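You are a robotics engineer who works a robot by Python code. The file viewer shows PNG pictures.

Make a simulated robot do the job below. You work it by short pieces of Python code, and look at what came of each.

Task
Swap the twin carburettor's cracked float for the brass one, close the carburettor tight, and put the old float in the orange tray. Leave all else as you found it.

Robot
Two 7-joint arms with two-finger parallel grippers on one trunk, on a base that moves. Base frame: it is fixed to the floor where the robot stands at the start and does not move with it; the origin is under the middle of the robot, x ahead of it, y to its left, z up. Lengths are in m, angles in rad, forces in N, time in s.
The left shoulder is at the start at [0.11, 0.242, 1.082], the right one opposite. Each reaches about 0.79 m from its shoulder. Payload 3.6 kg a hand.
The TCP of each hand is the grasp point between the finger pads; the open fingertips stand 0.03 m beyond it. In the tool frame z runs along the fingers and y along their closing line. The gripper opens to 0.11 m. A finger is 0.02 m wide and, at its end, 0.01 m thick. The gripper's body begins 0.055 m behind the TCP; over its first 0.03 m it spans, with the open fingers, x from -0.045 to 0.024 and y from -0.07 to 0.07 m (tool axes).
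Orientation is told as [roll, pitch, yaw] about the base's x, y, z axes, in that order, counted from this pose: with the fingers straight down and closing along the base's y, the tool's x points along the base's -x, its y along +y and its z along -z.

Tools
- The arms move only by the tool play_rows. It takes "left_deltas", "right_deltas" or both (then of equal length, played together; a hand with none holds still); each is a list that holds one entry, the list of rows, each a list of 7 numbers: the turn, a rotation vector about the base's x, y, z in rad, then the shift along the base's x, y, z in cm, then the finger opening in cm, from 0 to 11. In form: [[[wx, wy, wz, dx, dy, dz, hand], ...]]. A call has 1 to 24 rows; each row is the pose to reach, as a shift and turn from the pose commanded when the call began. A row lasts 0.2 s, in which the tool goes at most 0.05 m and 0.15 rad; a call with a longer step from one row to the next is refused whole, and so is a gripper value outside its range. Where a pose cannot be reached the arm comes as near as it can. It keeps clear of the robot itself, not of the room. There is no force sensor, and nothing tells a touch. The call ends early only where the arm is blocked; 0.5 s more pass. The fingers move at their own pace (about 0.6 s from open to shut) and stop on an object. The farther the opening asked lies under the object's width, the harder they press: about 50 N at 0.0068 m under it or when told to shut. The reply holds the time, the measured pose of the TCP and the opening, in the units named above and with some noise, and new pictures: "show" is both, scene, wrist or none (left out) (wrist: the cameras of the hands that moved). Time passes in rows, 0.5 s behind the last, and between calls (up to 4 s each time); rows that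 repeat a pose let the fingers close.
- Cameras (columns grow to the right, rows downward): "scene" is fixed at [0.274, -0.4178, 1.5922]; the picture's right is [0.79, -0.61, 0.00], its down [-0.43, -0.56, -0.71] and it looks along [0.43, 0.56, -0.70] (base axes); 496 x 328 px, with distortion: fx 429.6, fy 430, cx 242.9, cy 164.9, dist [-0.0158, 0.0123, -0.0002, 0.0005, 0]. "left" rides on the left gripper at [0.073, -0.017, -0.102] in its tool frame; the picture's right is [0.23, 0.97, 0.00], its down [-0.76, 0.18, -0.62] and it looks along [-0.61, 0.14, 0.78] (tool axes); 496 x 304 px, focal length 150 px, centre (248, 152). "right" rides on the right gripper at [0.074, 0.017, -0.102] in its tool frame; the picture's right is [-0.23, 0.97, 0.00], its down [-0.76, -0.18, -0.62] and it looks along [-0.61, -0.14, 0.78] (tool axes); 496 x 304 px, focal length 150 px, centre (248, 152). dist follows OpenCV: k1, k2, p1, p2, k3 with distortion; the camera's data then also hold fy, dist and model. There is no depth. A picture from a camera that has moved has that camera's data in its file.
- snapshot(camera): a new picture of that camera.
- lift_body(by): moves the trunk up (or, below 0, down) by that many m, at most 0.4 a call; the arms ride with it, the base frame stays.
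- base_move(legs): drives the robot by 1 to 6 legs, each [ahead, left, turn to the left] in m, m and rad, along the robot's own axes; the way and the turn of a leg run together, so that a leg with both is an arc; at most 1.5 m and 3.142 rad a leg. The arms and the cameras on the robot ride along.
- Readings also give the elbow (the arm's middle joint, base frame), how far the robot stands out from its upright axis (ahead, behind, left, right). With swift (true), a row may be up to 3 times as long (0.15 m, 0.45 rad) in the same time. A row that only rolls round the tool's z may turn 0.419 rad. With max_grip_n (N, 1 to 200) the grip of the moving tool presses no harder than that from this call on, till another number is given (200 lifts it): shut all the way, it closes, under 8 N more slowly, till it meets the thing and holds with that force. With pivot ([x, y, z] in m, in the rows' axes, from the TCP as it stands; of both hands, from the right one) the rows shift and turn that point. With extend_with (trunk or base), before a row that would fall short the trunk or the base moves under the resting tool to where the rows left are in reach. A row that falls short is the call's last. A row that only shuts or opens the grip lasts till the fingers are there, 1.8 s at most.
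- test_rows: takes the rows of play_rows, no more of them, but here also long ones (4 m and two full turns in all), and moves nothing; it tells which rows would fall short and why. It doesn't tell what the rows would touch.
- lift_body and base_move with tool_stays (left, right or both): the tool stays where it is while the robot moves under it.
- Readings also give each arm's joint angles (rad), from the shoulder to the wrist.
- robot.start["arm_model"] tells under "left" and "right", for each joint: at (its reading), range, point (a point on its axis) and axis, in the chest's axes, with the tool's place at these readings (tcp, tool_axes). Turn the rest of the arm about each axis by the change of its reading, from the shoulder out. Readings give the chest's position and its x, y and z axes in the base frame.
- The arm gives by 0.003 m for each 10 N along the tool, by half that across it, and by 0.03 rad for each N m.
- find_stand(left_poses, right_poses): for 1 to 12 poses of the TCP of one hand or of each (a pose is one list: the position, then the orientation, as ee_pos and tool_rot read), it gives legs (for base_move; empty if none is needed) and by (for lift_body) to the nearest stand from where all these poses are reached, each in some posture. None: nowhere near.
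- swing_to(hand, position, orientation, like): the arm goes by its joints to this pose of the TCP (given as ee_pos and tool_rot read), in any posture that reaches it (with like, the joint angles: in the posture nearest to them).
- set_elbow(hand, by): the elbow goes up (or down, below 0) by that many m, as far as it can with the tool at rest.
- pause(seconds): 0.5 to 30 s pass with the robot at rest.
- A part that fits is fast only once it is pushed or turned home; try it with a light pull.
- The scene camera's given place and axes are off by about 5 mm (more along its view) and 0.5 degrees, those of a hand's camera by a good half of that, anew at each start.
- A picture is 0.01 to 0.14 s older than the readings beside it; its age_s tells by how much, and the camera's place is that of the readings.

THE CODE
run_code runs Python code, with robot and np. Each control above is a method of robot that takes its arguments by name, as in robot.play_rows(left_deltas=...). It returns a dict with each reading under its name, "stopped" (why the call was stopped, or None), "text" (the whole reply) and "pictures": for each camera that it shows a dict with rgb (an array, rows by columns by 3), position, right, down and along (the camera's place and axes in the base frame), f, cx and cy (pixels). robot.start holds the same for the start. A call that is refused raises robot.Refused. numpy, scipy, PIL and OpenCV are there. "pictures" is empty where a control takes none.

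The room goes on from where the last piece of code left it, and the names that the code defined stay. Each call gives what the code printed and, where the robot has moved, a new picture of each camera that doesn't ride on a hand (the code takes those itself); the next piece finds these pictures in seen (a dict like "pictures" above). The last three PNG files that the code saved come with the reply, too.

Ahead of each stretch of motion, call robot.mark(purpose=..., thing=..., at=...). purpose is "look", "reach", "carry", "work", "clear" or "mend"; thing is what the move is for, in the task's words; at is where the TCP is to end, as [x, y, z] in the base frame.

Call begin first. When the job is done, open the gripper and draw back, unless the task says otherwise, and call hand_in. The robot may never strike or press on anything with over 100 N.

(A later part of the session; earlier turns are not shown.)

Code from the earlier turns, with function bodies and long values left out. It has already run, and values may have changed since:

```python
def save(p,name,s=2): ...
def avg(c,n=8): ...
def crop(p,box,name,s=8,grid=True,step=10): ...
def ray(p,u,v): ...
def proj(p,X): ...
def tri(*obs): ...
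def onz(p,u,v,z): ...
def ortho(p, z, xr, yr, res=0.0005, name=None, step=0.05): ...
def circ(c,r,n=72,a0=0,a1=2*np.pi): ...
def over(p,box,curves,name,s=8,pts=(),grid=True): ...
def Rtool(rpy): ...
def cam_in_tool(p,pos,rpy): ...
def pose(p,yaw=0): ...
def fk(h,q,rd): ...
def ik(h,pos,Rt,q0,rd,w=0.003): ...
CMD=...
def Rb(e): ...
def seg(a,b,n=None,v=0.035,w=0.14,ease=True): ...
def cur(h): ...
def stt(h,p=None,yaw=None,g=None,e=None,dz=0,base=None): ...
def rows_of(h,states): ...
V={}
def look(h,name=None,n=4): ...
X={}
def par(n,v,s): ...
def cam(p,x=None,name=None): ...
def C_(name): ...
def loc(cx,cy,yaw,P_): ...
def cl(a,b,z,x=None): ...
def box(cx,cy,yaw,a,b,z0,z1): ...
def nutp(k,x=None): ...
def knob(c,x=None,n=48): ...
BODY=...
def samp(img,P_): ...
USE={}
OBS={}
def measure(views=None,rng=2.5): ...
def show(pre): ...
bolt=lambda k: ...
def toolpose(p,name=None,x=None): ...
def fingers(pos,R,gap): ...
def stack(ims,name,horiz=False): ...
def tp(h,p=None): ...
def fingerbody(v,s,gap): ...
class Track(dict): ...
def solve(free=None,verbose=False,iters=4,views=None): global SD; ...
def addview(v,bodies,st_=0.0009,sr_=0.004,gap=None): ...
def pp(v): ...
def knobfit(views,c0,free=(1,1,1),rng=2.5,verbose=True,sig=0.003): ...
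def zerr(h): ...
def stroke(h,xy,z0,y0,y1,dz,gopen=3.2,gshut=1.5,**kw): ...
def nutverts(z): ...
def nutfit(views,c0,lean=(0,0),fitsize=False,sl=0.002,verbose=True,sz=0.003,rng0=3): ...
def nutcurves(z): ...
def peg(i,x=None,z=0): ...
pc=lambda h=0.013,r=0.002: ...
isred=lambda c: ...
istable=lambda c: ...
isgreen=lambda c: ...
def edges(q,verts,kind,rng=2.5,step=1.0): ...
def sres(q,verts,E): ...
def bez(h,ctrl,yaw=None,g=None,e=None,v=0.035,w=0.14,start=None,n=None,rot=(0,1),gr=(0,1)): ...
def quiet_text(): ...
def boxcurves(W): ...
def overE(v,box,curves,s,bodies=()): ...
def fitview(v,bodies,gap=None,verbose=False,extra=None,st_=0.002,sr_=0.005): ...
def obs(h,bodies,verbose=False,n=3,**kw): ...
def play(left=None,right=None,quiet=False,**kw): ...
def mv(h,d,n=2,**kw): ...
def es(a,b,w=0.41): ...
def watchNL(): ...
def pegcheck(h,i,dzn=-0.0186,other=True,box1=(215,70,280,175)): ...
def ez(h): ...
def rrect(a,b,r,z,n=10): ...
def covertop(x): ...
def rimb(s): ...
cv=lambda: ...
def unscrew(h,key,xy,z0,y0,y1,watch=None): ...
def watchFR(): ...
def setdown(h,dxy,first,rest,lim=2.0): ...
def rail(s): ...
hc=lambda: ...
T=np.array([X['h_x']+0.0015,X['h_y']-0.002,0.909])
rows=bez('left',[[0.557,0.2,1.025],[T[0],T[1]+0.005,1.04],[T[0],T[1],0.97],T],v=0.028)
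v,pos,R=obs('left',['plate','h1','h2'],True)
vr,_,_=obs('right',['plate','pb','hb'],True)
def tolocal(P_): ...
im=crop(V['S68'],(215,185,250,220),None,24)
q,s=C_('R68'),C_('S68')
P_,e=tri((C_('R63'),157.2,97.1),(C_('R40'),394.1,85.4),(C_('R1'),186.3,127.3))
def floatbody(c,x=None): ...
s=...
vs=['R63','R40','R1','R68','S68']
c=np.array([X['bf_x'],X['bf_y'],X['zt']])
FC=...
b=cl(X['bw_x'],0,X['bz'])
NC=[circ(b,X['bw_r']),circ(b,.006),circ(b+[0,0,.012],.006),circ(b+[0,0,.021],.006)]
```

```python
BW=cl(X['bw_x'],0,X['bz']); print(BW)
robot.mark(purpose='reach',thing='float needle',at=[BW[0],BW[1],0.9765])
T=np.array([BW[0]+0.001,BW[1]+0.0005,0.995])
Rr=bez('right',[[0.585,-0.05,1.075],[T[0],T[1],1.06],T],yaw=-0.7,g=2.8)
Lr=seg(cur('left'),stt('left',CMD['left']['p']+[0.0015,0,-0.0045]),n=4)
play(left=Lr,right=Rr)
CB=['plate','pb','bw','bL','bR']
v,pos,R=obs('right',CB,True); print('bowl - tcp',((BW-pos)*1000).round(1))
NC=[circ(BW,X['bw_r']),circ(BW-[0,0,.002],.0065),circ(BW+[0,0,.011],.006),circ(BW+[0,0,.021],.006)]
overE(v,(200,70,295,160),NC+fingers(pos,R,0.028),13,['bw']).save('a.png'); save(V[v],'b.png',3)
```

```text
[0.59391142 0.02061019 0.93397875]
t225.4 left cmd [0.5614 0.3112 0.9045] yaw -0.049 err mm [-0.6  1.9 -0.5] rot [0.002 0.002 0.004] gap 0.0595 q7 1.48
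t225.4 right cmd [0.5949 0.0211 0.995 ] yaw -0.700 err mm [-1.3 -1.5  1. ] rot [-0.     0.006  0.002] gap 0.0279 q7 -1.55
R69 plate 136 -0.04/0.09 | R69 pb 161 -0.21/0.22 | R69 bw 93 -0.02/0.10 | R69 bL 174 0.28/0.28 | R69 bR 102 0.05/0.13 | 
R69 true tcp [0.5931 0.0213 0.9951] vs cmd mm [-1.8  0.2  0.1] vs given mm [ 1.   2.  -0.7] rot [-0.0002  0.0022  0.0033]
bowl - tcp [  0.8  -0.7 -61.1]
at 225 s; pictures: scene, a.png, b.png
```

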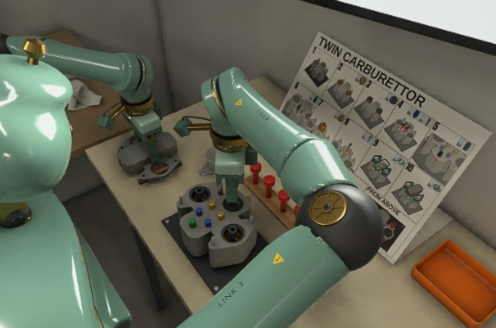

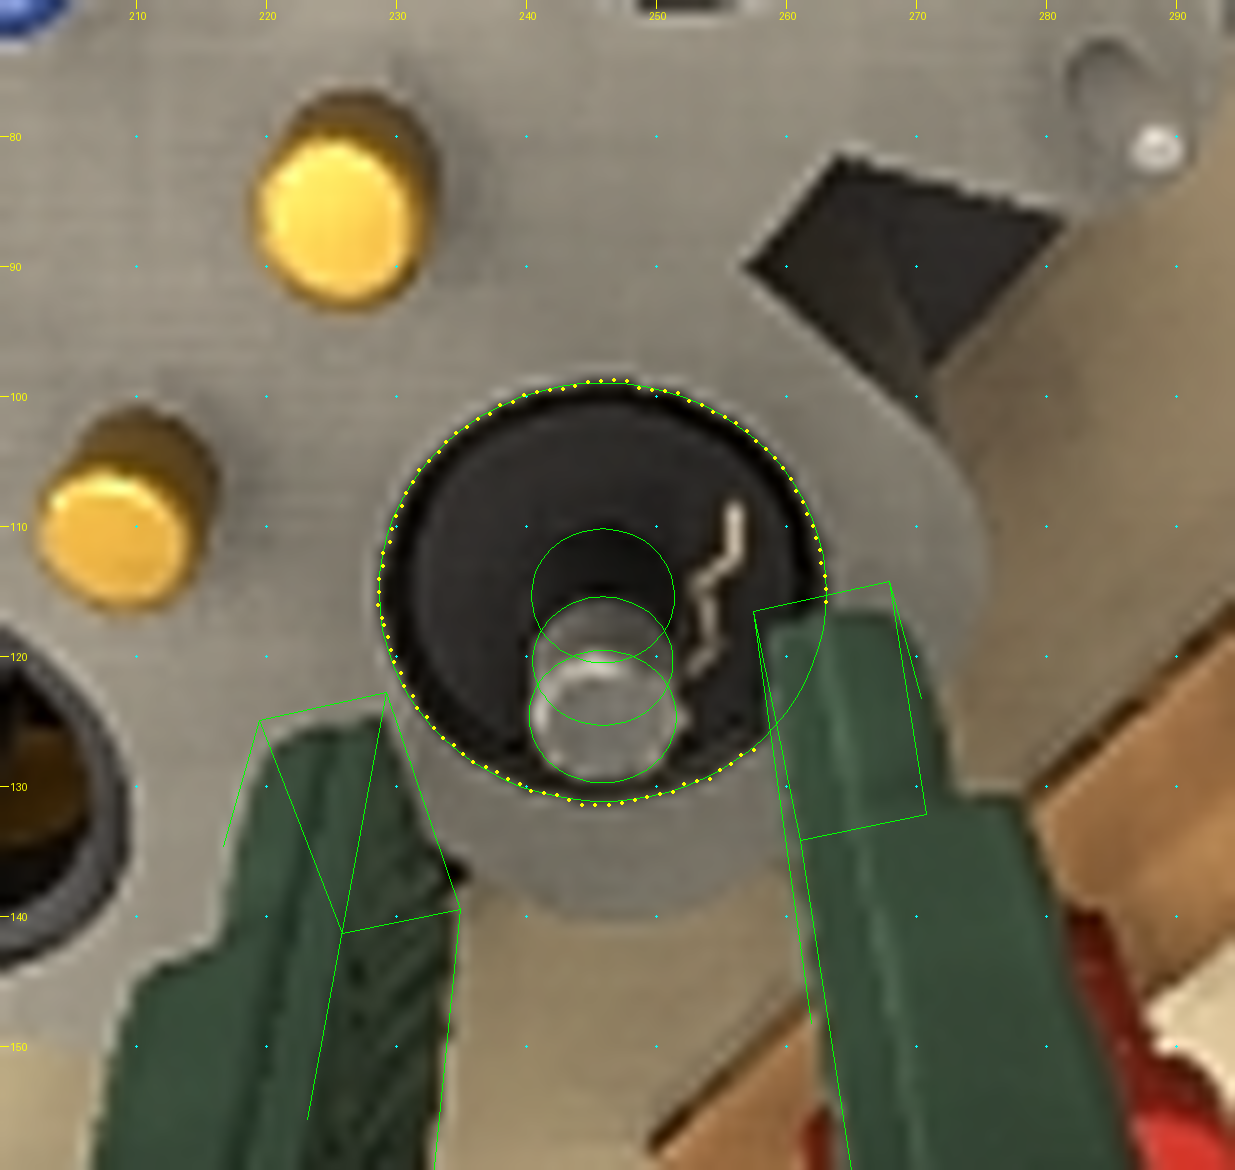

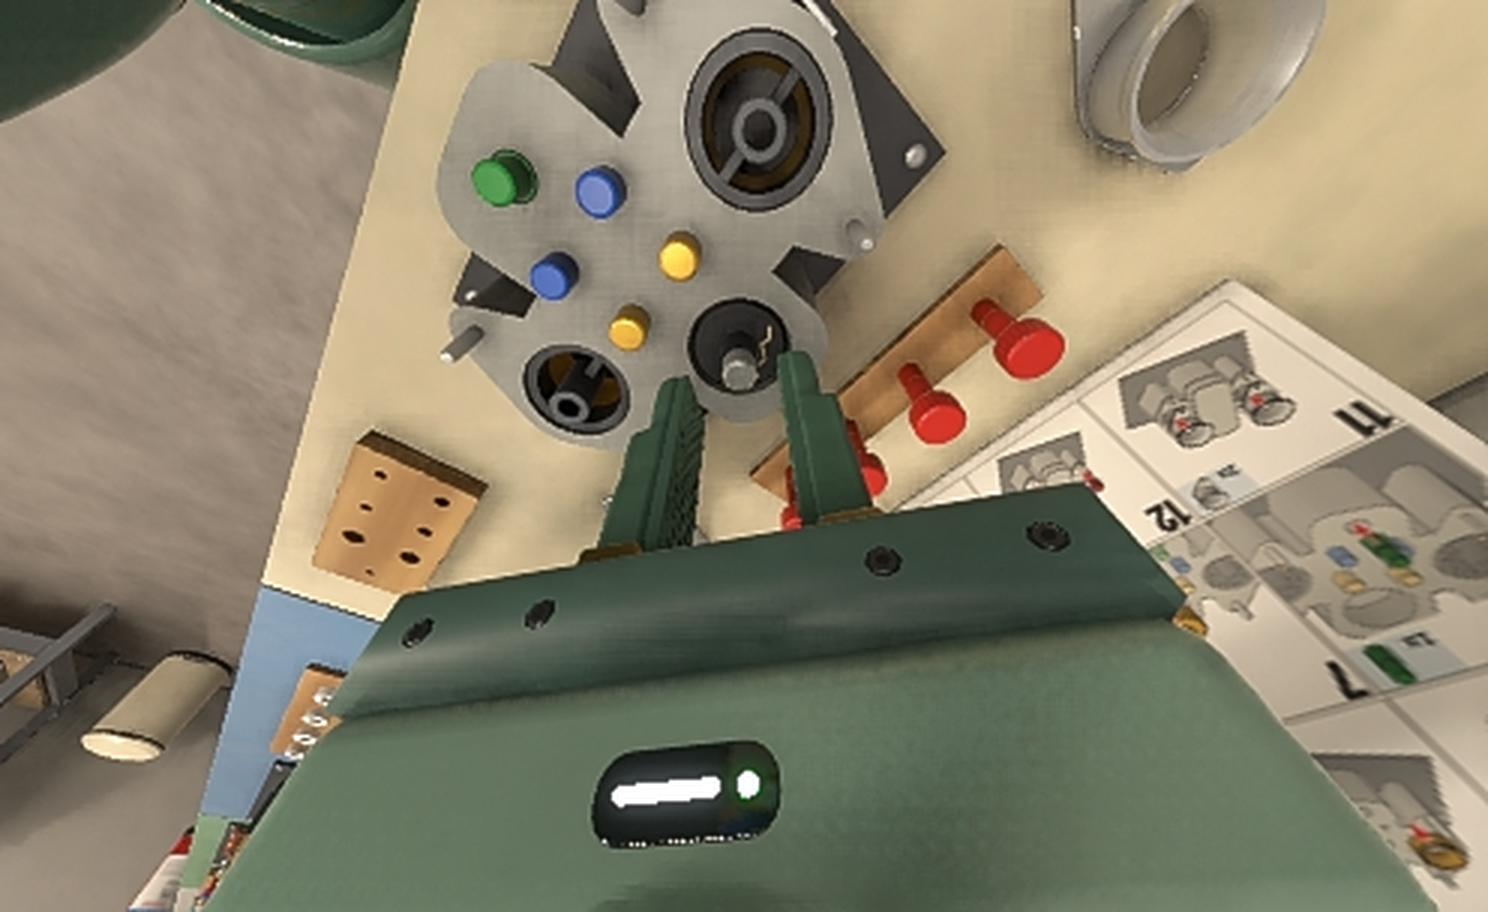

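```python
a=stt('right',CMD['right']['p']+[0.0005,-0.0005,-0.0186],g=2.2); b=stt('right',g=0.3,base=a)
play(right=seg(cur('right'),a,n=3),quiet=True); play(right=[b],max_grip_n=20)
v,pos,R=obs('right',CB,True); NDg=dict(v=v,cmd=cur('right'),pos=pos,R=R); e0=ez('right')
im1=overE(v,(215,85,280,150),NC,13)
robot.mark(purpose='carry',thing='float needle to its hole in the wooden board',at=[0.4877,-0.3472,0.91])
mv('right',[0,0,0.006]); e1=ez('right'); print(e0,e1)
if e1>e0-3: mv('right',[0,0,0.044],n=5)
v,pos,R=obs('right',CB,True); look('scene','S71',6)
stack([im1,overE(v,(215,85,280,150),NC,13)],'a.png',True); crop(V['S71'],(200,150,270,225),'b.png',12);
```

```text
t227.7 right cmd [0.5954 0.0206 0.9764] yaw -0.700 err mm [-1.1 -1.1  1.2] rot [ 0.002 -0.001  0.004] gap 0.0107 q7 -1.513
R70 plate 133 -0.04/0.09 | R70 pb 169 -0.23/0.24 | R70 bw 69 0.04/0.13 | R70 bL 189 0.28/0.28 | R70 bR 112 0.09/0.17 | 
R70 true tcp [0.5933 0.0205 0.9759] vs cmd mm [-2.1 -0.1 -0.5] vs given mm [ 1.2  2.2 -1.1] rot [ 0.002  -0.0022  0.0033]
t228.5 right cmd [0.5954 0.0206 0.9824] yaw -0.700 err mm [-1.5 -2.  -0.6] rot [ 0.002 -0.001  0.004] gap 0.0107 q7 -1.524
0.9015312904650519 -0.141111133565186
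t229.9 right cmd [0.5954 0.0206 1.0264] yaw -0.700 err mm [-1.3 -1.9  0.1] rot [0.003 0.001 0.004] gap 0.0107 q7 -1.607
R71 plate 135 -0.03/0.08 | R71 pb 132 -0.19/0.20 | R71 bw 88 -0.04/0.09 | R71 bL 147 0.27/0.27 | R71 bR 93 0.05/0.11 | 
R71 true tcp [0.5941 0.0213 1.0261] vs cmd mm [-1.3  0.7 -0.3] vs given mm [-0.  -0.2 -1.5] rot [ 0.0031 -0.0012  0.0032]
at 230 s; pictures: scene, a.png, b.png
```

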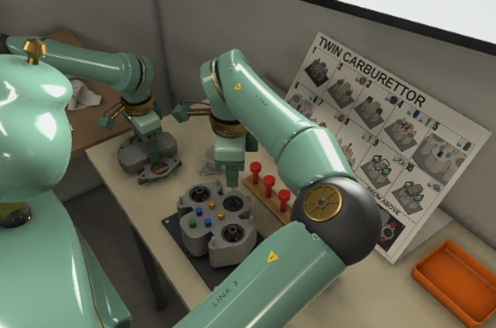

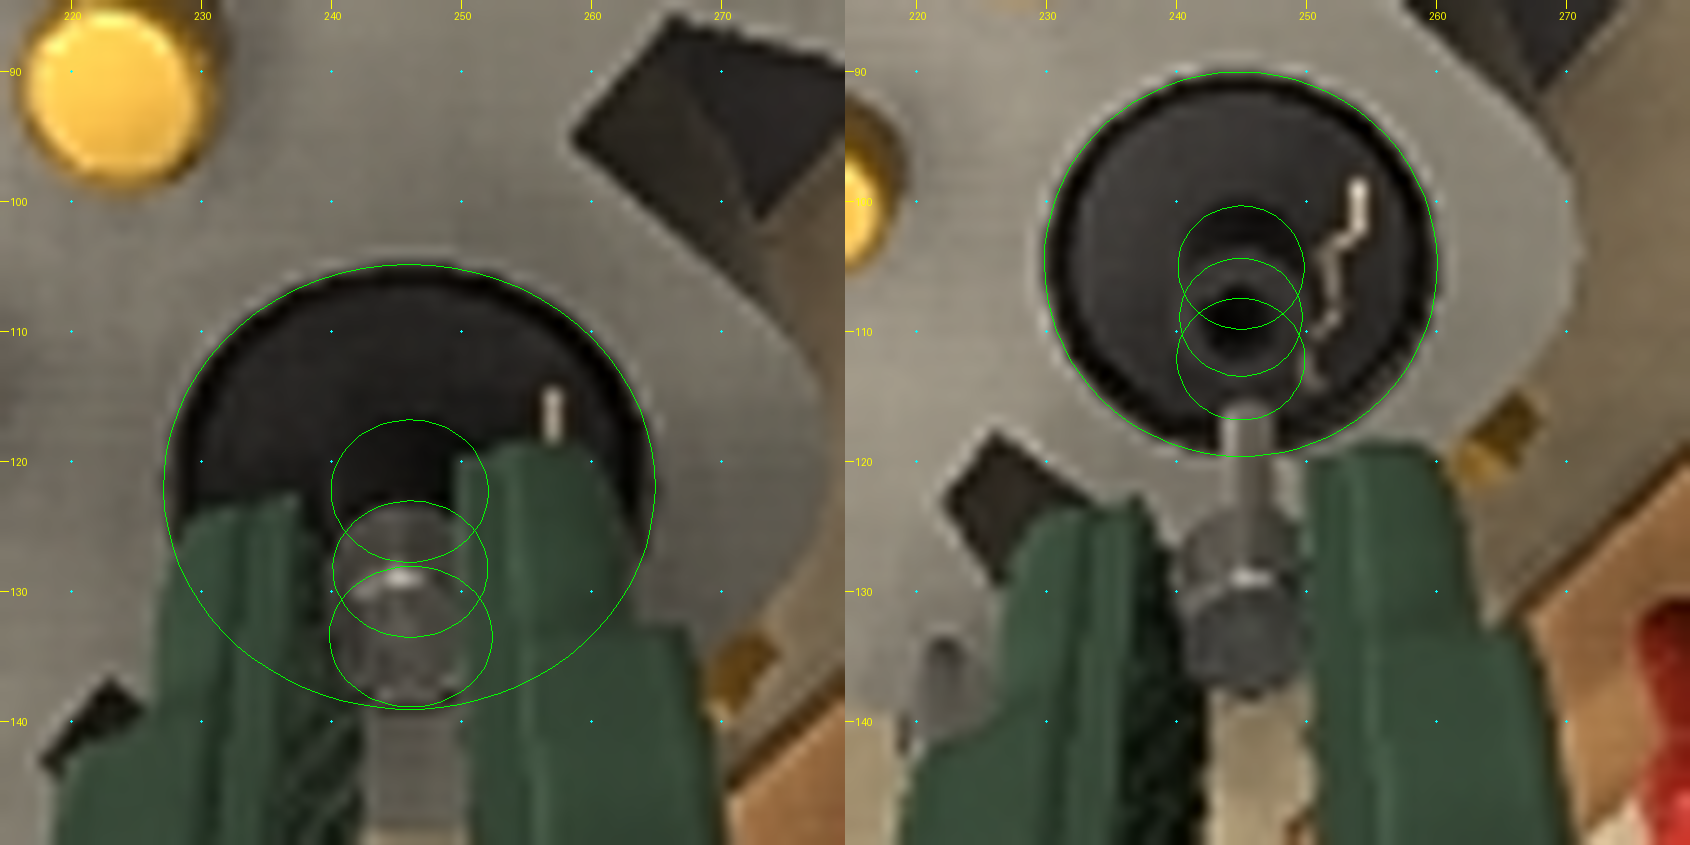

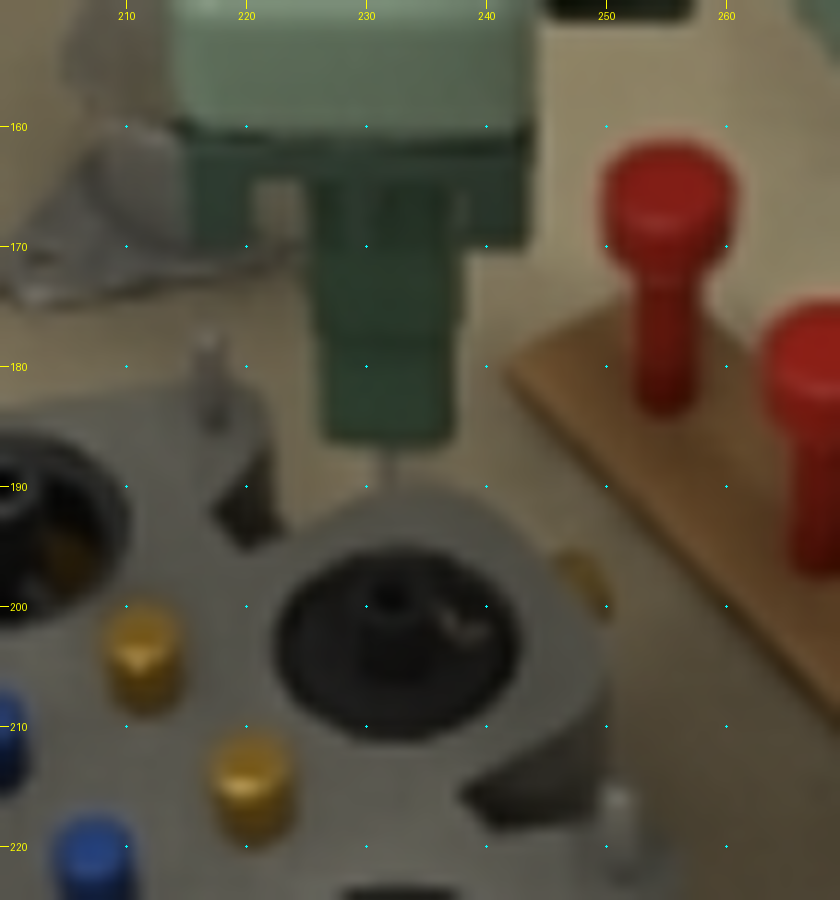

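```python
ax_t=NDg['R'].T@(np.array([BW[0],BW[1],0.955])-NDg['pos']); dn_t=NDg['R'].T@[0,0,-1]; print(ax_t)
def needlecurves(pos,R,L,rs=0.0022):
    top=pos+R@ax_t; d=R@dn_t
    return [circ(top,.006),circ(top+d*0.01,.006),circ(top+d*L,rs)],top+d*L
for L in(0.028,0.03,0.032,0.034,0.036): 
    C,tip=needlecurves(pos,R,L); print(L,proj(C_(v),C[2]).min(0).round(1),proj(C_(v),C[2]).max(0).round(1),proj(C_('S71'),tip).round(1))
C,tip=needlecurves(pos,R,0.032)
stack([overE(v,(230,100,262,145),C,20),over(C_('S71'),(220,178,246,210),C,None,26)],'a.png',True);
```

```text
[-0.00041106  0.00042085  0.02091659]
0.028 [244.  118.5] [248.  122.1] [232.  187.8]
0.03 [244.  117.7] [248.  121.3] [232.1 188.5]
0.032 [244.  116.9] [247.9 120.5] [232.1 189.2]
0.034 [244.  116.1] [247.9 119.7] [232.1 189.9]
0.036 [244.  115.3] [247.9 118.9] [232.1 190.6]
at 230 s; pictures: a.png
```

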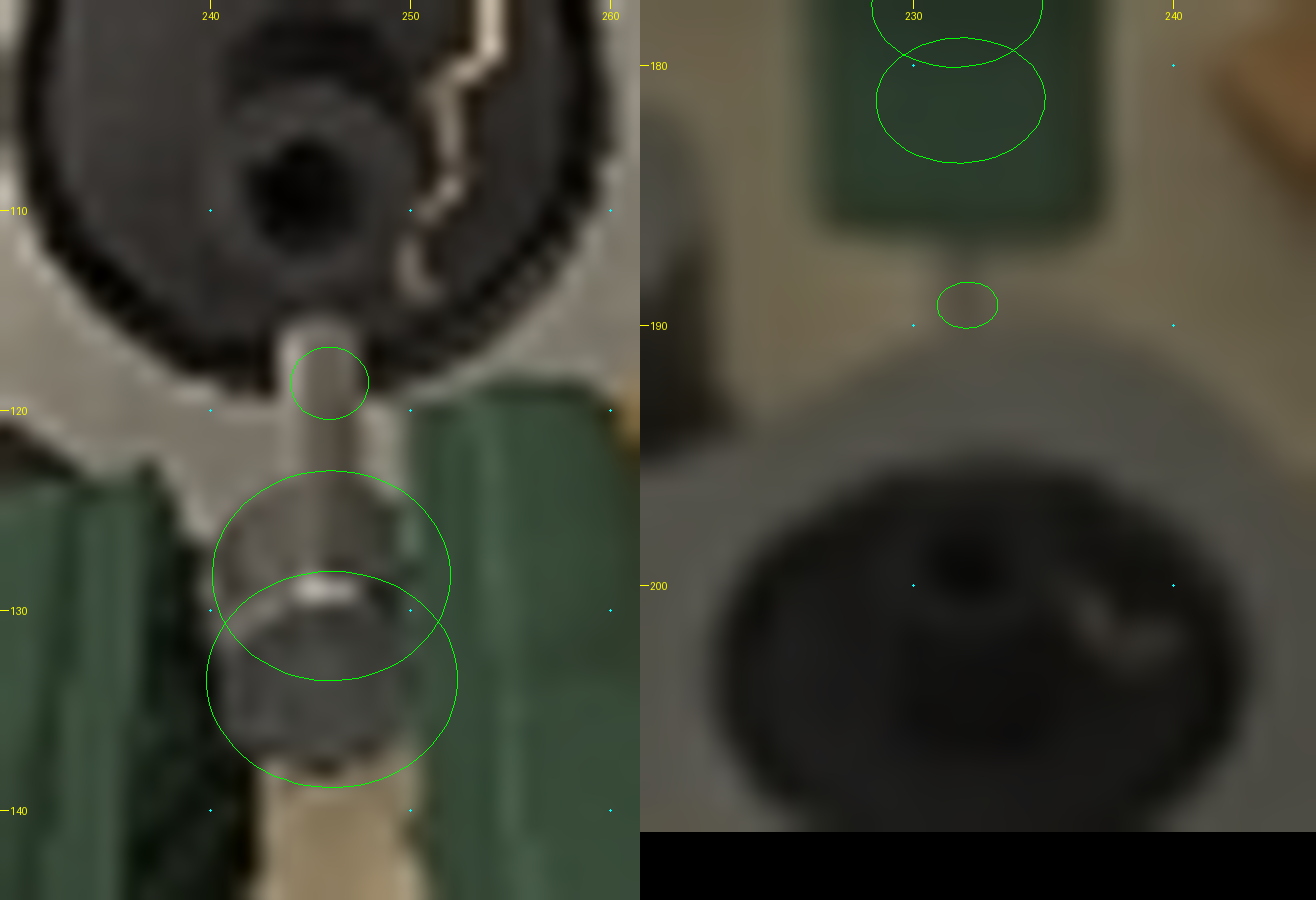

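```python
def intool(v,u,w,zt):
    q=C_(v); pos,R=toolpose(V[v],v); o,d=ray(q,u,w); o=R.T@(o-pos); d=R.T@d; return o+d*(zt-o[2])/d[2]
head_t=intool(v,245.4,133.0,0.0209); print(head_t,[intool(v,245.4,117.3,z_).round(4) for z_ in(0.053,0.055,0.057)])
NH=np.array([0.4877,-0.3472,0.8603])
T=NH+[0.0005,0.001,0.012+0.055]
rows=bez('right',[[0.56,-0.12,1.05],[T[0],T[1],1.04],T],v=0.04)
print(np.array([r[0] for r in rows]).round(3))
play(right=rows)
v,pos,R=obs('right',['hb','bf','plate'],True); print('hole - tcp',((NH-pos)*1000).round(1))
overE(v,(225,95,270,145),[circ(NH,.003)],20).save('a.png'); save(V[v],'b.png',3)
```

```text
[ 4.26577364e-04 -8.10048243e-05  2.09000000e-02] [array([0.0013, 0.0001, 0.053 ]), array([ 0.0004, -0.0001,  0.055 ]), array([-0.0005, -0.0004,  0.057 ])]
[[ 5.900e-01  1.000e-03  1.029e+00]
 [ 5.850e-01 -2.000e-02  1.032e+00]
 [ 5.780e-01 -4.300e-02  1.034e+00]
 [ 5.710e-01 -7.000e-02  1.036e+00]
 [ 5.620e-01 -1.000e-01  1.037e+00]
 [ 5.530e-01 -1.330e-01  1.036e+00]
 [ 5.430e-01 -1.680e-01  1.034e+00]
 [ 5.320e-01 -2.040e-01  1.030e+00]
 [ 5.220e-01 -2.380e-01  1.023e+00]
 [ 5.120e-01 -2.700e-01  1.013e+00]
 [ 5.040e-01 -2.970e-01  1.001e+00]
 [ 4.970e-01 -3.190e-01  9.850e-01]
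 [ 4.920e-01 -3.350e-01  9.670e-01]
 [ 4.890e-01 -3.440e-01  9.470e-01]
 [ 4.880e-01 -3.460e-01  9.270e-01]]
t233.3 right cmd [ 0.4882 -0.3462  0.9273] yaw -0.700 err mm [-2.  -0.6 -0.5] rot [0.003 0.001 0.004] gap 0.0107 q7 -2.224
R72 hb 295 -0.16/0.20 | R72 bf 67 0.04/0.17 | 
R72 true tcp [ 0.4868 -0.3443  0.9317] vs cmd mm [-1.4  1.9  4.4] vs given mm [0.7 2.2 3.9] rot [0.008  0.0045 0.0035]
hole - tcp [  0.9  -2.9 -71.4]
at 233 s; pictures: scene, a.png, b.png
```

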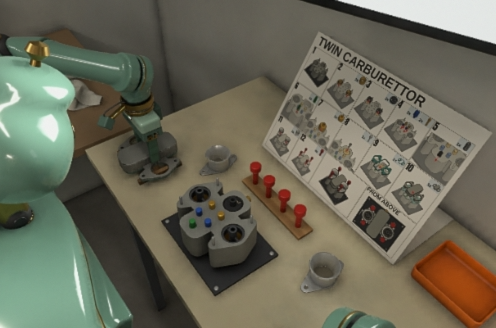

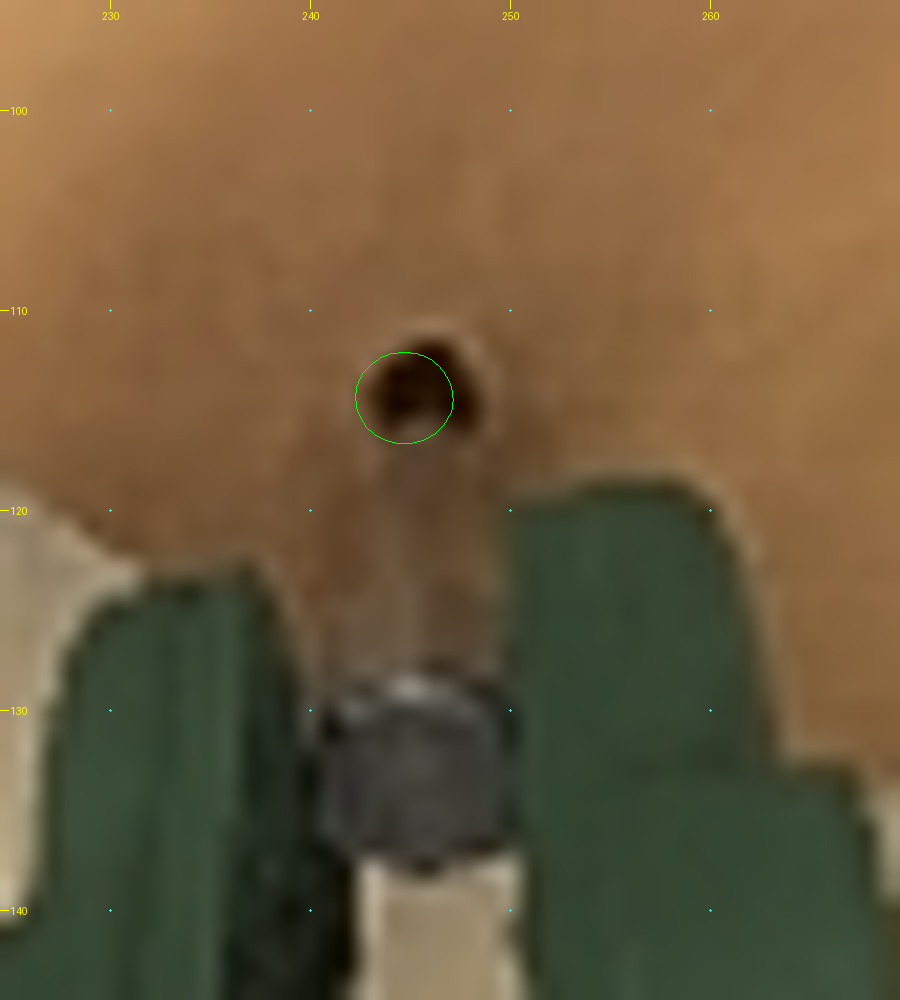

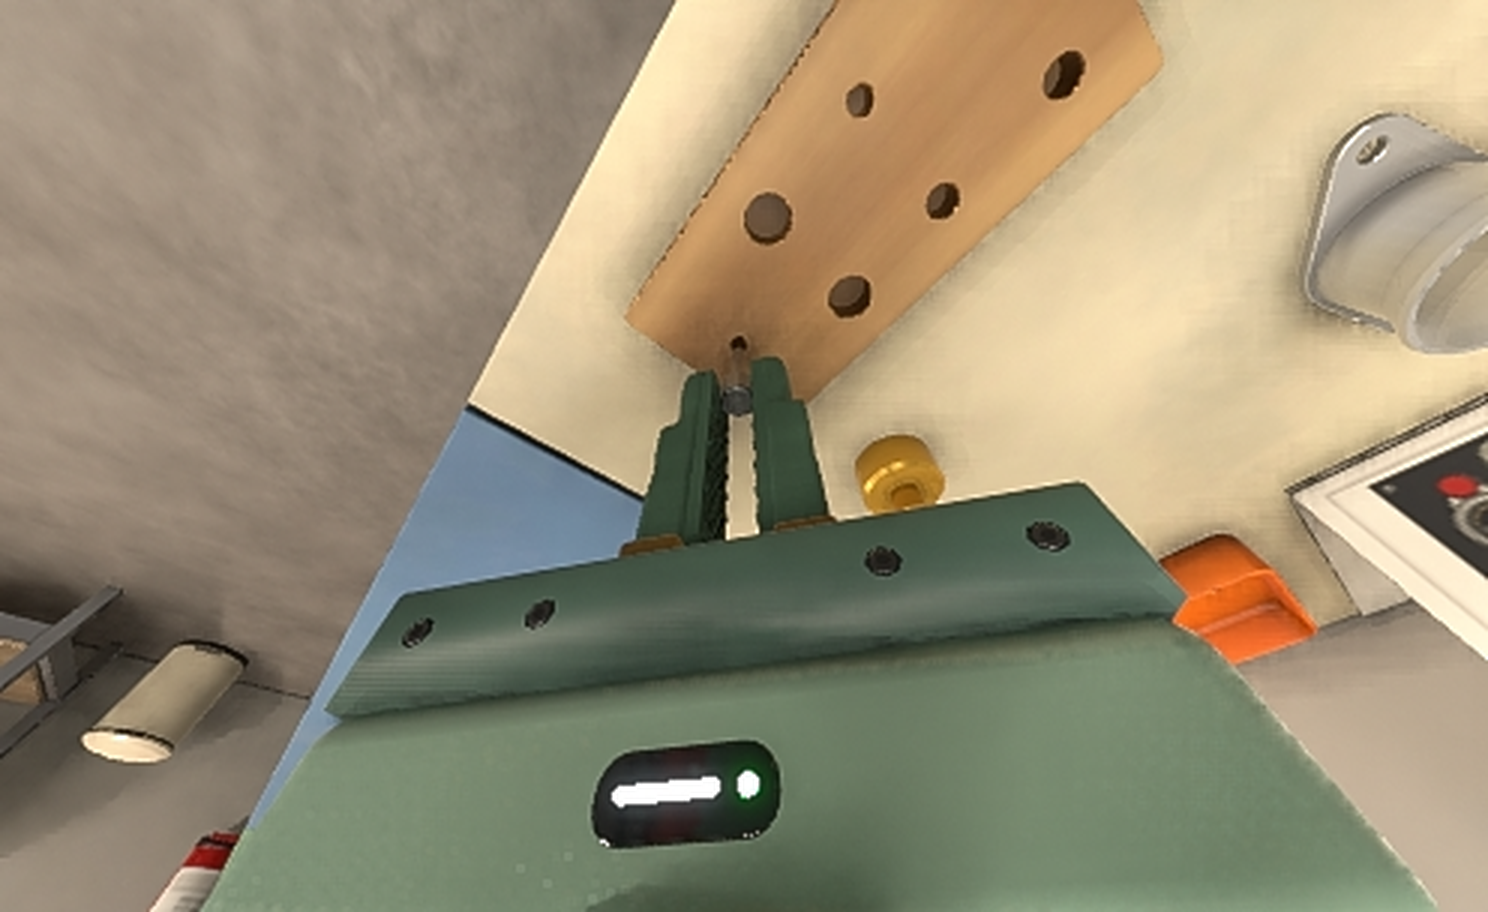

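```python
par('ho_z',0.862,0.005)
init={0:(218.5,63.7),1:(201.3,67.3),2:(184.7,70.8),3:(223.3,82.7),4:(207.3,86),5:(191.6,89),6:(172.2,83.3)}
for i,uv in init.items():
    P_=onz(C_('R1'),*uv,0.862); par(f'ho{i}x',P_[0],.003); par(f'ho{i}y',P_[1],.003); par(f'ho{i}r',[.004,.004,.0075,.005,.005,.0075,.003][i],.002)
    BODY[f'ho{i}']=((lambda x,i=i:circ([x[f'ho{i}x'],x[f'ho{i}y'],x['ho_z']],x[f'ho{i}r'],30)),'hole')
HO=[f'ho{i}' for i in range(7)]
vs=['R0','R1','R40','R63','R68','R69','R72','R12']
for v_ in vs: USE[v_]=[b for b in USE[v_] if b not in('bf',)]+HO+(['hb'] if 'hb' not in USE[v_] else [])
for k in [k for k in OBS if k[1]=='bf']: OBS.pop(k)
addview('R72',USE['R72'],0.0015,0.004)
for n in X:
    if n.startswith('R72.'): X[n]=0.
for rg in(3,2,1.5,1.5): measure(vs,rng=rg); solve(lambda n:n[:2] in('ho','hb') or n.split('.')[0] in('R72','R40','R63','R68','R69'),views=vs,iters=3,verbose=False)
show(lambda n:n[:2] in('ho','hb')); pos,R=pp('R72')
hoc=lambda:[BODY[b][0](X) for b in HO]+boxcurves(BODY['hb'][0](X))
overE('R72',(200,0,400,150),hoc(),7,HO+['hb']).save('a.png'); overE('R63',(120,0,250,70),hoc(),11,HO+['hb']).save('b.png')
```

```text
hb_x 0.4907±0.0001, hb_y -0.2855±0.0002, hb_yaw -0.0462±0.0017, hb_a 0.0419±0.0001, hb_b 0.0821±0.0002, hb_h 0.0112±0.0005, ho_z 0.8641±0.0003, ho0x 0.4723±0.0001, ho0y -0.2241±0.0001, ho0r 0.0038±0.0001, ho1x 0.4704±0.0001, ho1y -0.2642±0.0001, ho1r 0.0039±0.0000, ho2x 0.4684±0.0001, ho2y -0.3044±0.0001, ho2r 0.0078±0.0000, ho3x 0.5125±0.0001, ho3y -0.2259±0.0001, ho3r 0.0052±0.0000, ho4x 0.5105±0.0001, ho4y -0.2661±0.0001, ho4r 0.0051±0.0001, ho5x 0.5086±0.0001, ho5y -0.3062±0.0001, ho5r 0.0076±0.0001, ho6x 0.4867±0.0001, ho6y -0.3455±0.0002, ho6r 0.0029±0.0001
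R72 true tcp [ 0.4867 -0.3457  0.9278] vs cmd mm [-1.5  0.5  0.5] vs given mm [0.6 0.7 0. ] rot [-0.0008 -0.      0.0029]
at 233 s; pictures: a.png, b.png
```

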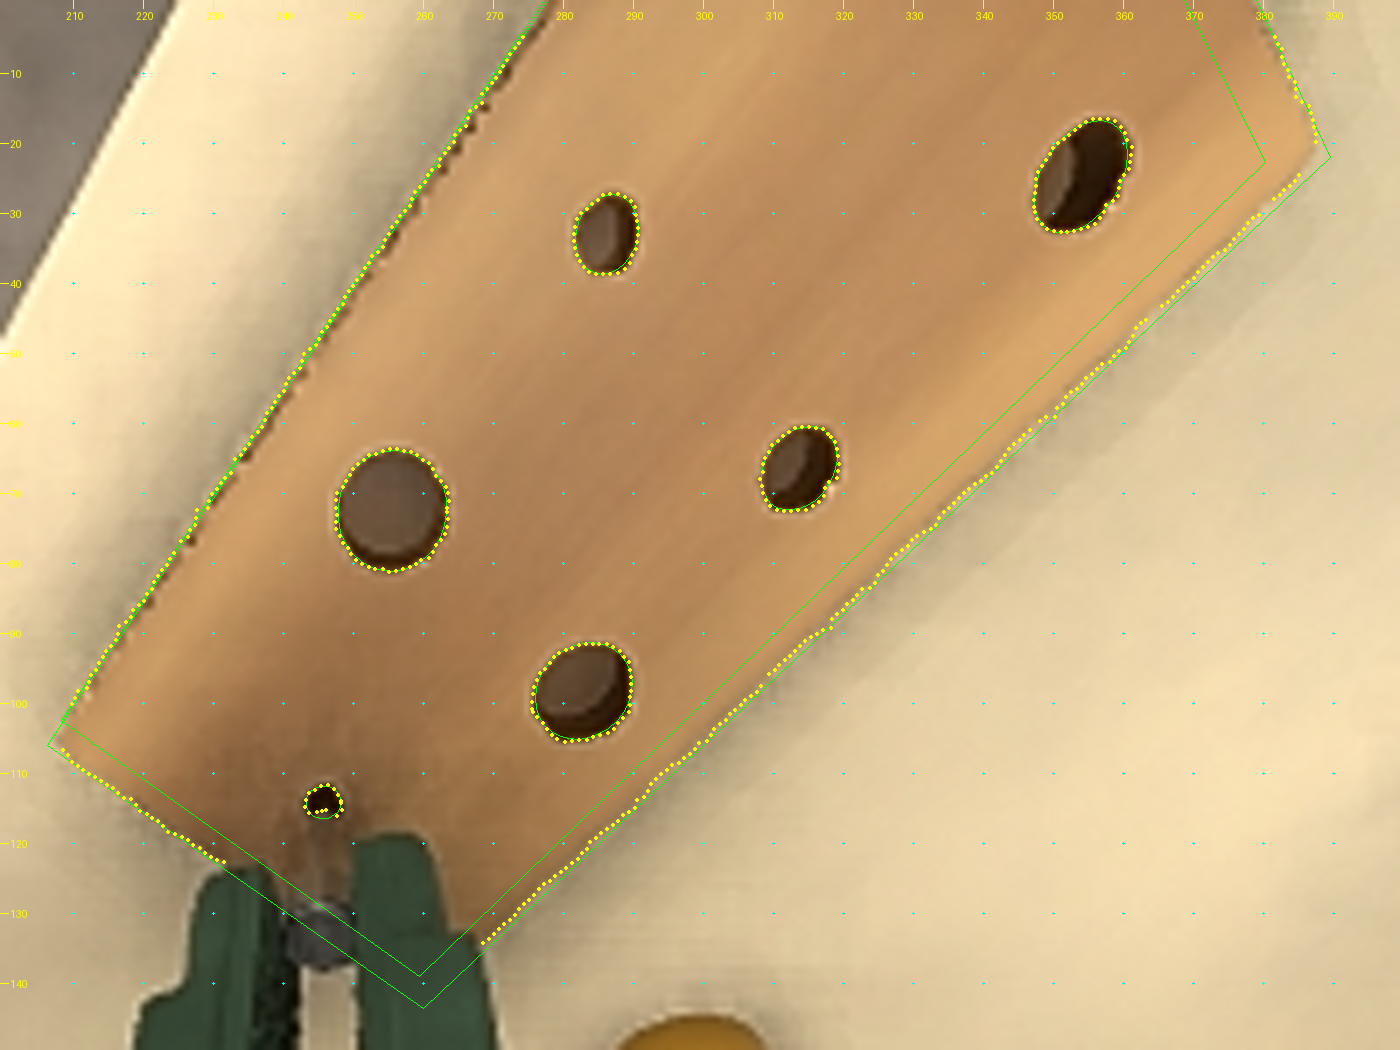

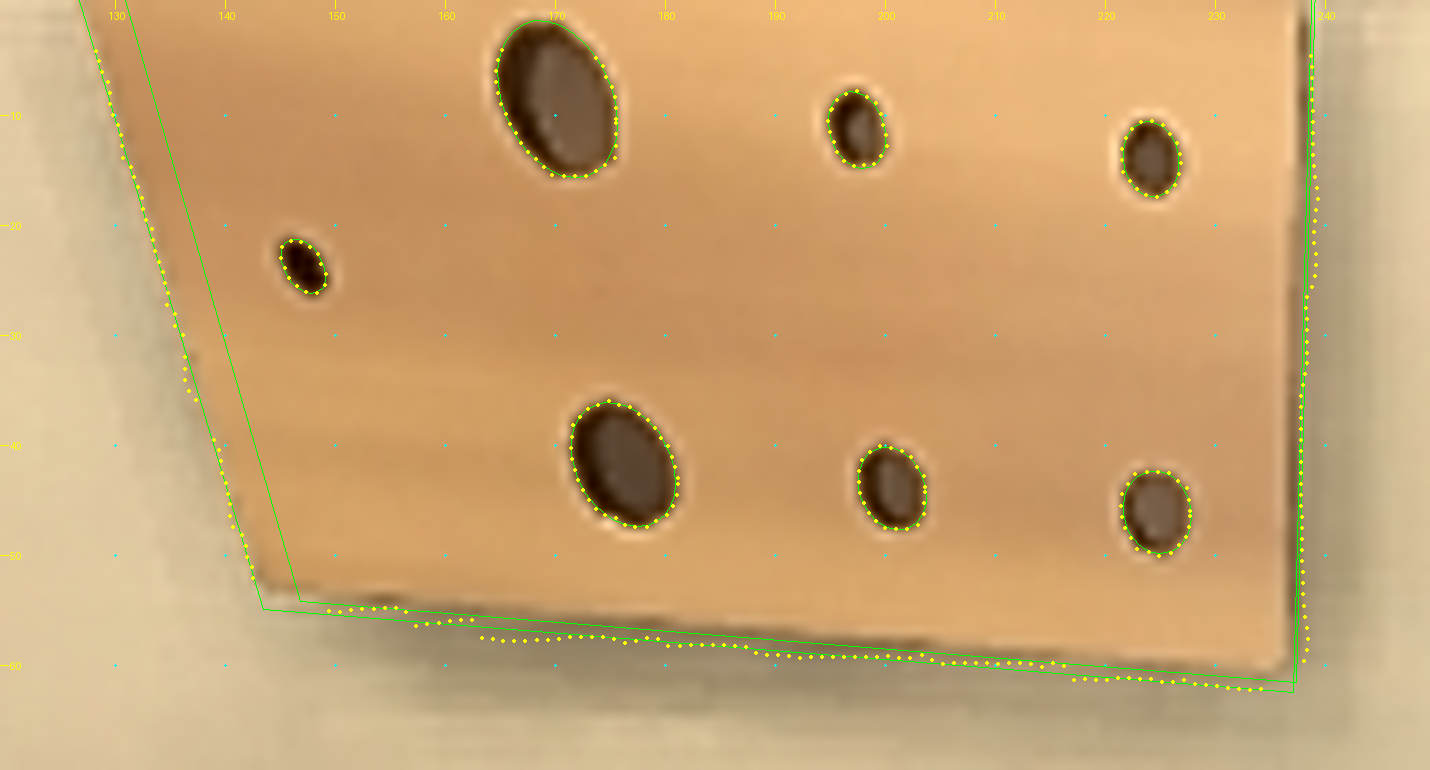

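```python
ok=setdown('right',(0.0002,0.0),0.0135,0.005,lim=2.6)
v,pos,R=obs('right',HO[:6]+['hb'],True); print('tip z',pos[2]-0.055)
overE(v,(225,95,270,145),[BODY['ho6'][0](X)],20).save('a.png')
```

```text
t234.6 right cmd [ 0.4884 -0.3462  0.9138] yaw -0.700 err mm [-1.2  0.8  0.2] rot [0.003 0.002 0.004] gap 0.0108 q7 -2.203
ez -0.0 0.9
t235.4 right cmd [ 0.4884 -0.3462  0.9088] yaw -0.700 err mm [-1.   0.7  4.7] rot [ 0.002 -0.002 -0.001] gap 0.0108 q7 -2.201
ez 5.0
R73 ho1 35 0.38/0.38 | R73 ho2 56 0.25/0.25 | R73 ho3 51 0.07/0.16 | R73 ho4 39 0.10/0.16 | R73 ho5 46 0.18/0.20 | R73 hb 337 -0.41/0.46 | 
R73 true tcp [ 0.4873 -0.3458  0.9144] vs cmd mm [-1.1  0.4  5.6] vs given mm [0.4 1.8 0.3] rot [-0.0008 -0.0039  0.0024]
tip z 0.8594336322971373
at 235 s; pictures: scene, a.png
```

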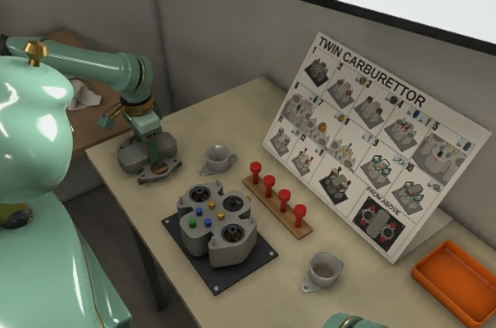

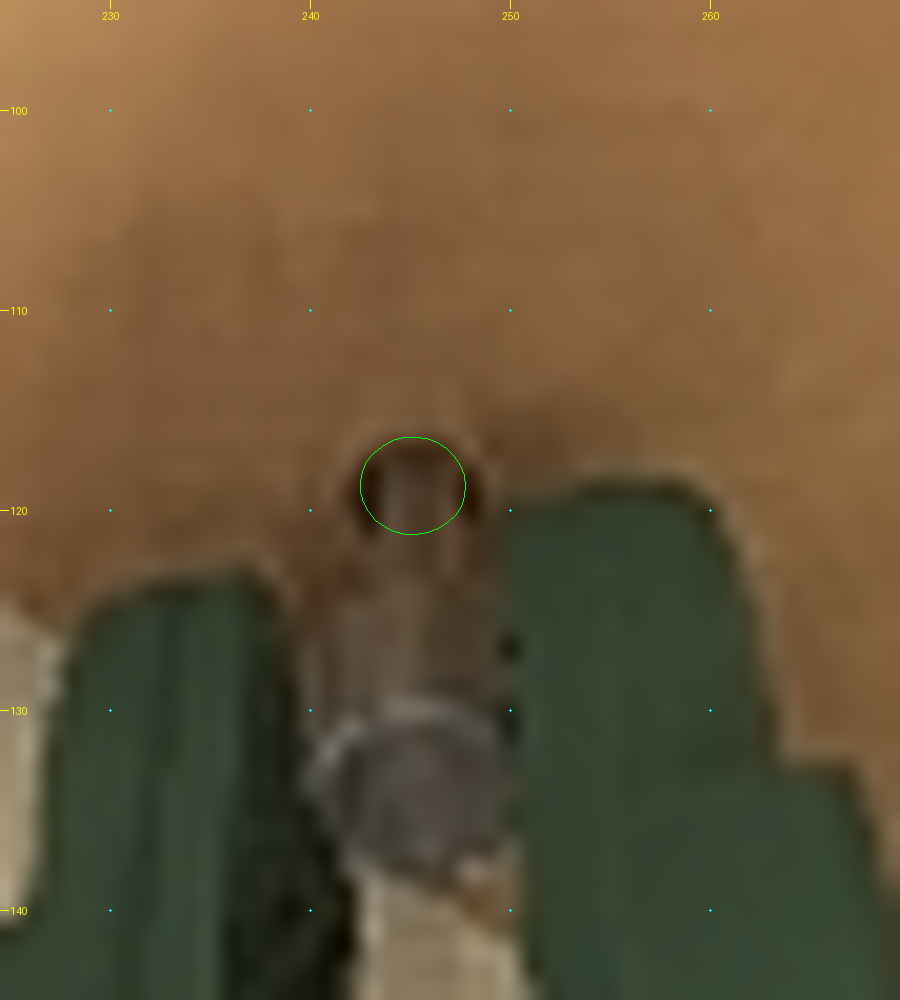

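```python
mv('right',[0,0,0.0045]); print(ez('right')); NDd=dict(cmd=cur('right'))
robot.mark(purpose='clear',thing='float needle',at=[0.488,-0.346,0.95])
play(right=[stt('right',g=2.6)])
v,pos,R=obs('right',HO[:6]+['hb']); im1=overE(v,(225,95,270,145),[BODY['ho6'][0](X)],18)
robot.mark(purpose='reach',thing='cracked float',at=[BW[0],BW[1],0.965])
c0=CMD['right']['p']; T=np.array([BW[0]+0.0018,BW[1],0.984])
rows=bez('right',[[c0[0],c0[1],1.0],[c0[0],c0[1]+0.02,1.05],[T[0]-0.02,T[1]-0.1,1.05],[T[0],T[1],1.04],T],v=0.04)
print(np.array([r[0] for r in rows]).round(3)[[0,1,2,3,-6,-5,-4,-3,-2,-1]])
play(right=rows)
v,pos,R=obs('right',CB,True); print('bowl - tcp',((BW-pos)*1000).round(1))
NC=[circ(BW,X['bw_r']),circ(BW-[0,0,.002],.0065),circ(BW+[0,0,.011],.0065)]
stack([im1,overE(v,(215,90,280,150),NC+fingers(pos,R,0.026),15,['bw'])],'a.png',True); crop(V[v],(95,135,175,205),'b.png',12);
```

```text
t236.2 right cmd [ 0.4884 -0.3462  0.9133] yaw -0.700 err mm [-1.1  1.   0.2] rot [ 0.001 -0.001 -0.001] gap 0.0108 q7 -2.197
0.507998419204625
t236.7 right cmd [ 0.4884 -0.3462  0.9133] yaw -0.700 err mm [-1.1  0.2 -1. ] rot [0.001 0.    0.003] gap 0.0255 q7 -2.192
R74 true tcp [ 0.4869 -0.3447  0.914 ] vs cmd mm [-1.5  1.5  0.7] vs given mm [ 1.2  1.1 -1.9] rot [-0.0038 -0.0005  0.0021]
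[[ 0.489 -0.345  0.934]
 [ 0.489 -0.342  0.956]
 [ 0.492 -0.331  0.978]
 [ 0.498 -0.312  0.997]
 [ 0.568 -0.081  1.035]
 [ 0.577 -0.051  1.031]
 [ 0.584 -0.025  1.025]
 [ 0.59  -0.003  1.017]
 [ 0.594  0.014  1.003]
 [ 0.596  0.021  0.984]]
t240.4 right cmd [0.5957 0.0206 0.984 ] yaw -0.700 err mm [-1.3  0.6 -0.7] rot [0.    0.004 0.001] gap 0.0255 q7 -1.524
R75 plate 134 -0.07/0.09 | R75 pb 169 -0.21/0.21 | R75 bw 79 -0.03/0.09 | R75 bL 187 0.27/0.27 | R75 bR 106 0.01/0.13 | 
R75 true tcp [0.5933 0.0226 0.9823] vs cmd mm [-2.4  2.  -1.7] vs given mm [-0.1 -0.1 -0.7] rot [-0.0013  0.0002  0.0026]
bowl - tcp [  0.6  -2.  -48.3]
at 240 s; pictures: scene, a.png, b.png
```

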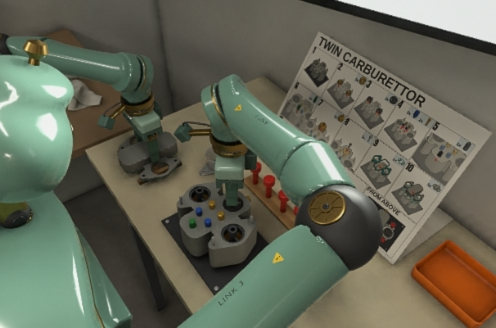

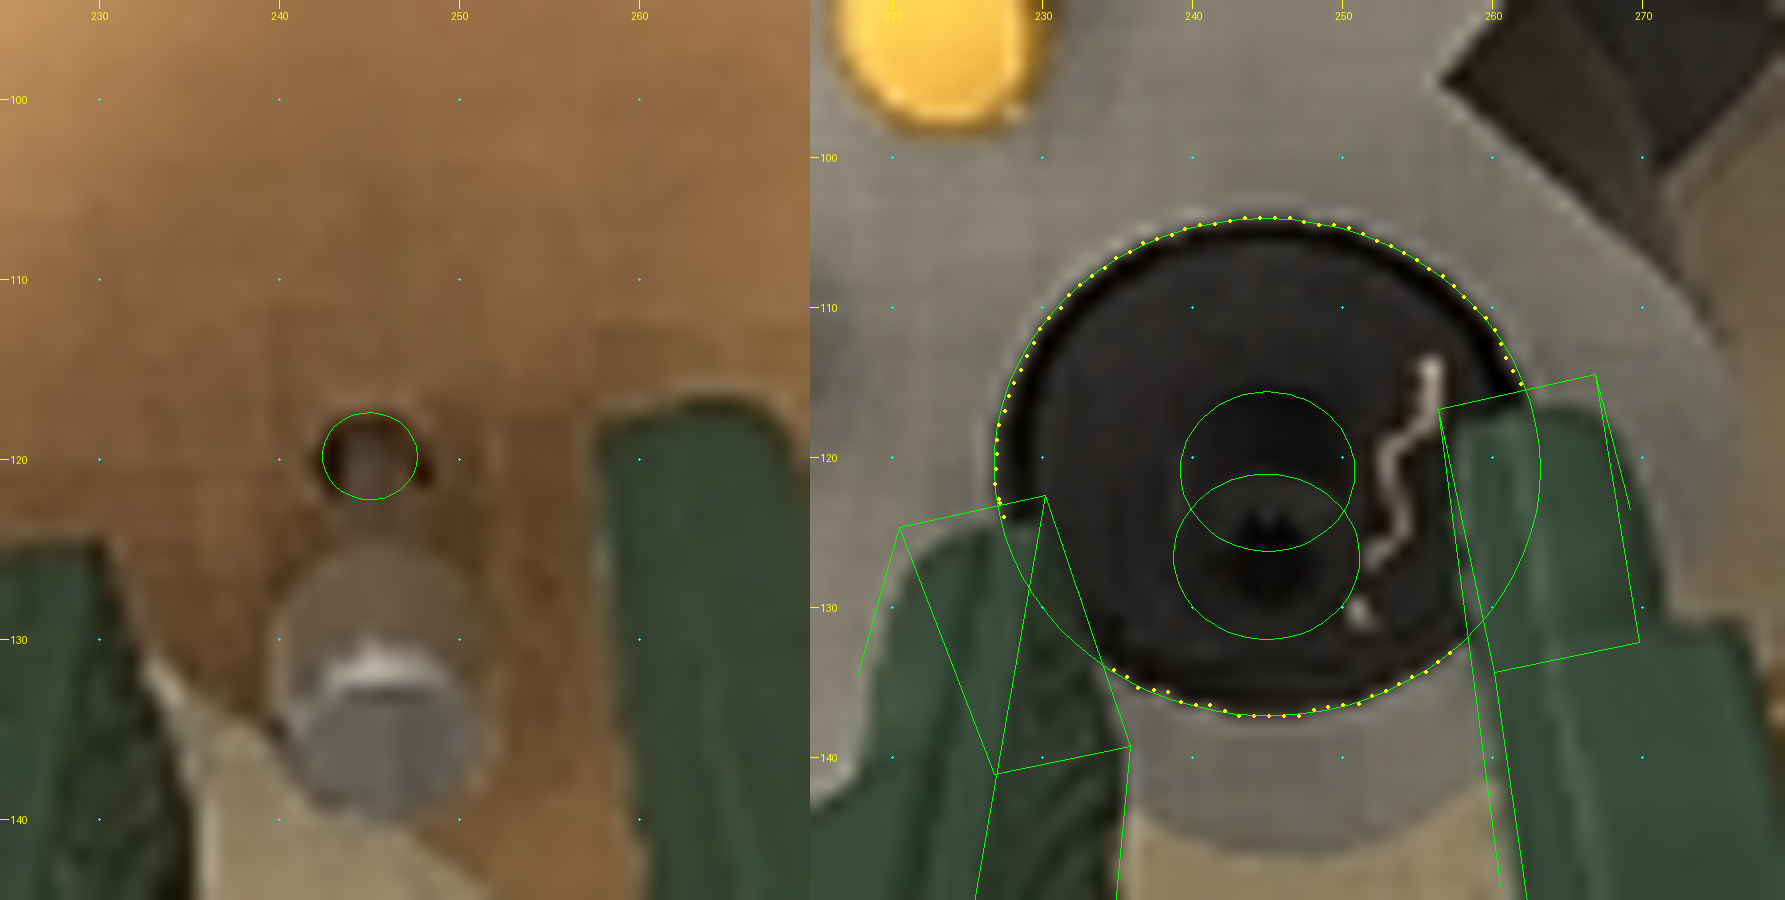

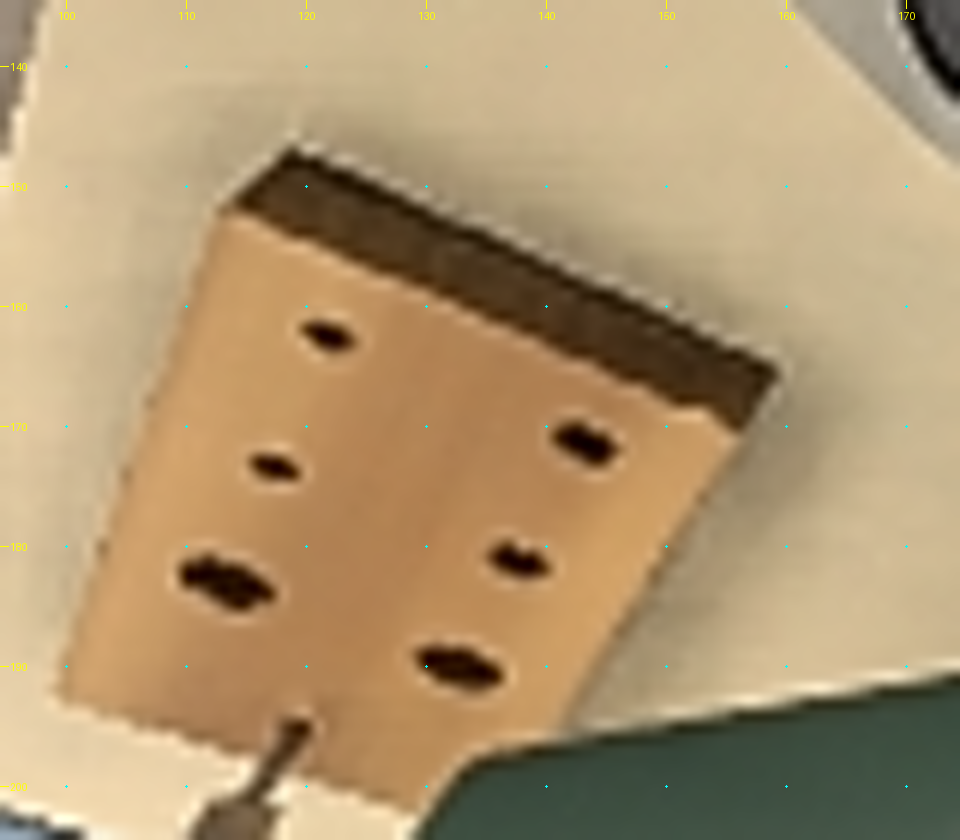

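```python
look('scene','S76',6); addview('S76',[])
for zz,nm in[(0.852,'a.png'),(0.875,'b.png')]:
    ims=[ortho(C_(vv),zz,(0.74,0.98),(-0.46,-0.22),0.0005,None,step=0.02) for vv in('S76','R63','R61')]
    stack(ims,nm,True)
c0=CMD['right']['p']
for T,e in [([0.825,-0.33,0.907],[0,0,-1.0]),([0.84,-0.33,0.907],[0,0,-1.0]),([0.825,-0.33,0.95],[0,0,-1.0]),([0.84,-0.33,0.95],[0,0,-1.0])]:
    sts=[(np.array([0.6,0,1.03]),np.array([0,0,-0.7]),1),(np.array([0.78,-0.3,0.98]),np.array(e),1),(np.array(T),np.array(e),1)]
    print(T,robot.test_rows(right_deltas=[rows_of('right',sts)])['text'])
```

```text
[0.825, -0.33, 0.907] every row is in reach
[0.84, -0.33, 0.907] every row is in reach
[0.825, -0.33, 0.95] every row is in reach
[0.84, -0.33, 0.95] right hand would fall short: row 3 (row 3: the arm is stretched; short by 0.004 m and 0.0 rad; the last pose is in reach with the trunk moved by -0.05 m; with extend_with the robot looks for a place from which the rows are in reach)
at 240 s; pictures: scene, a.png, b.png
```

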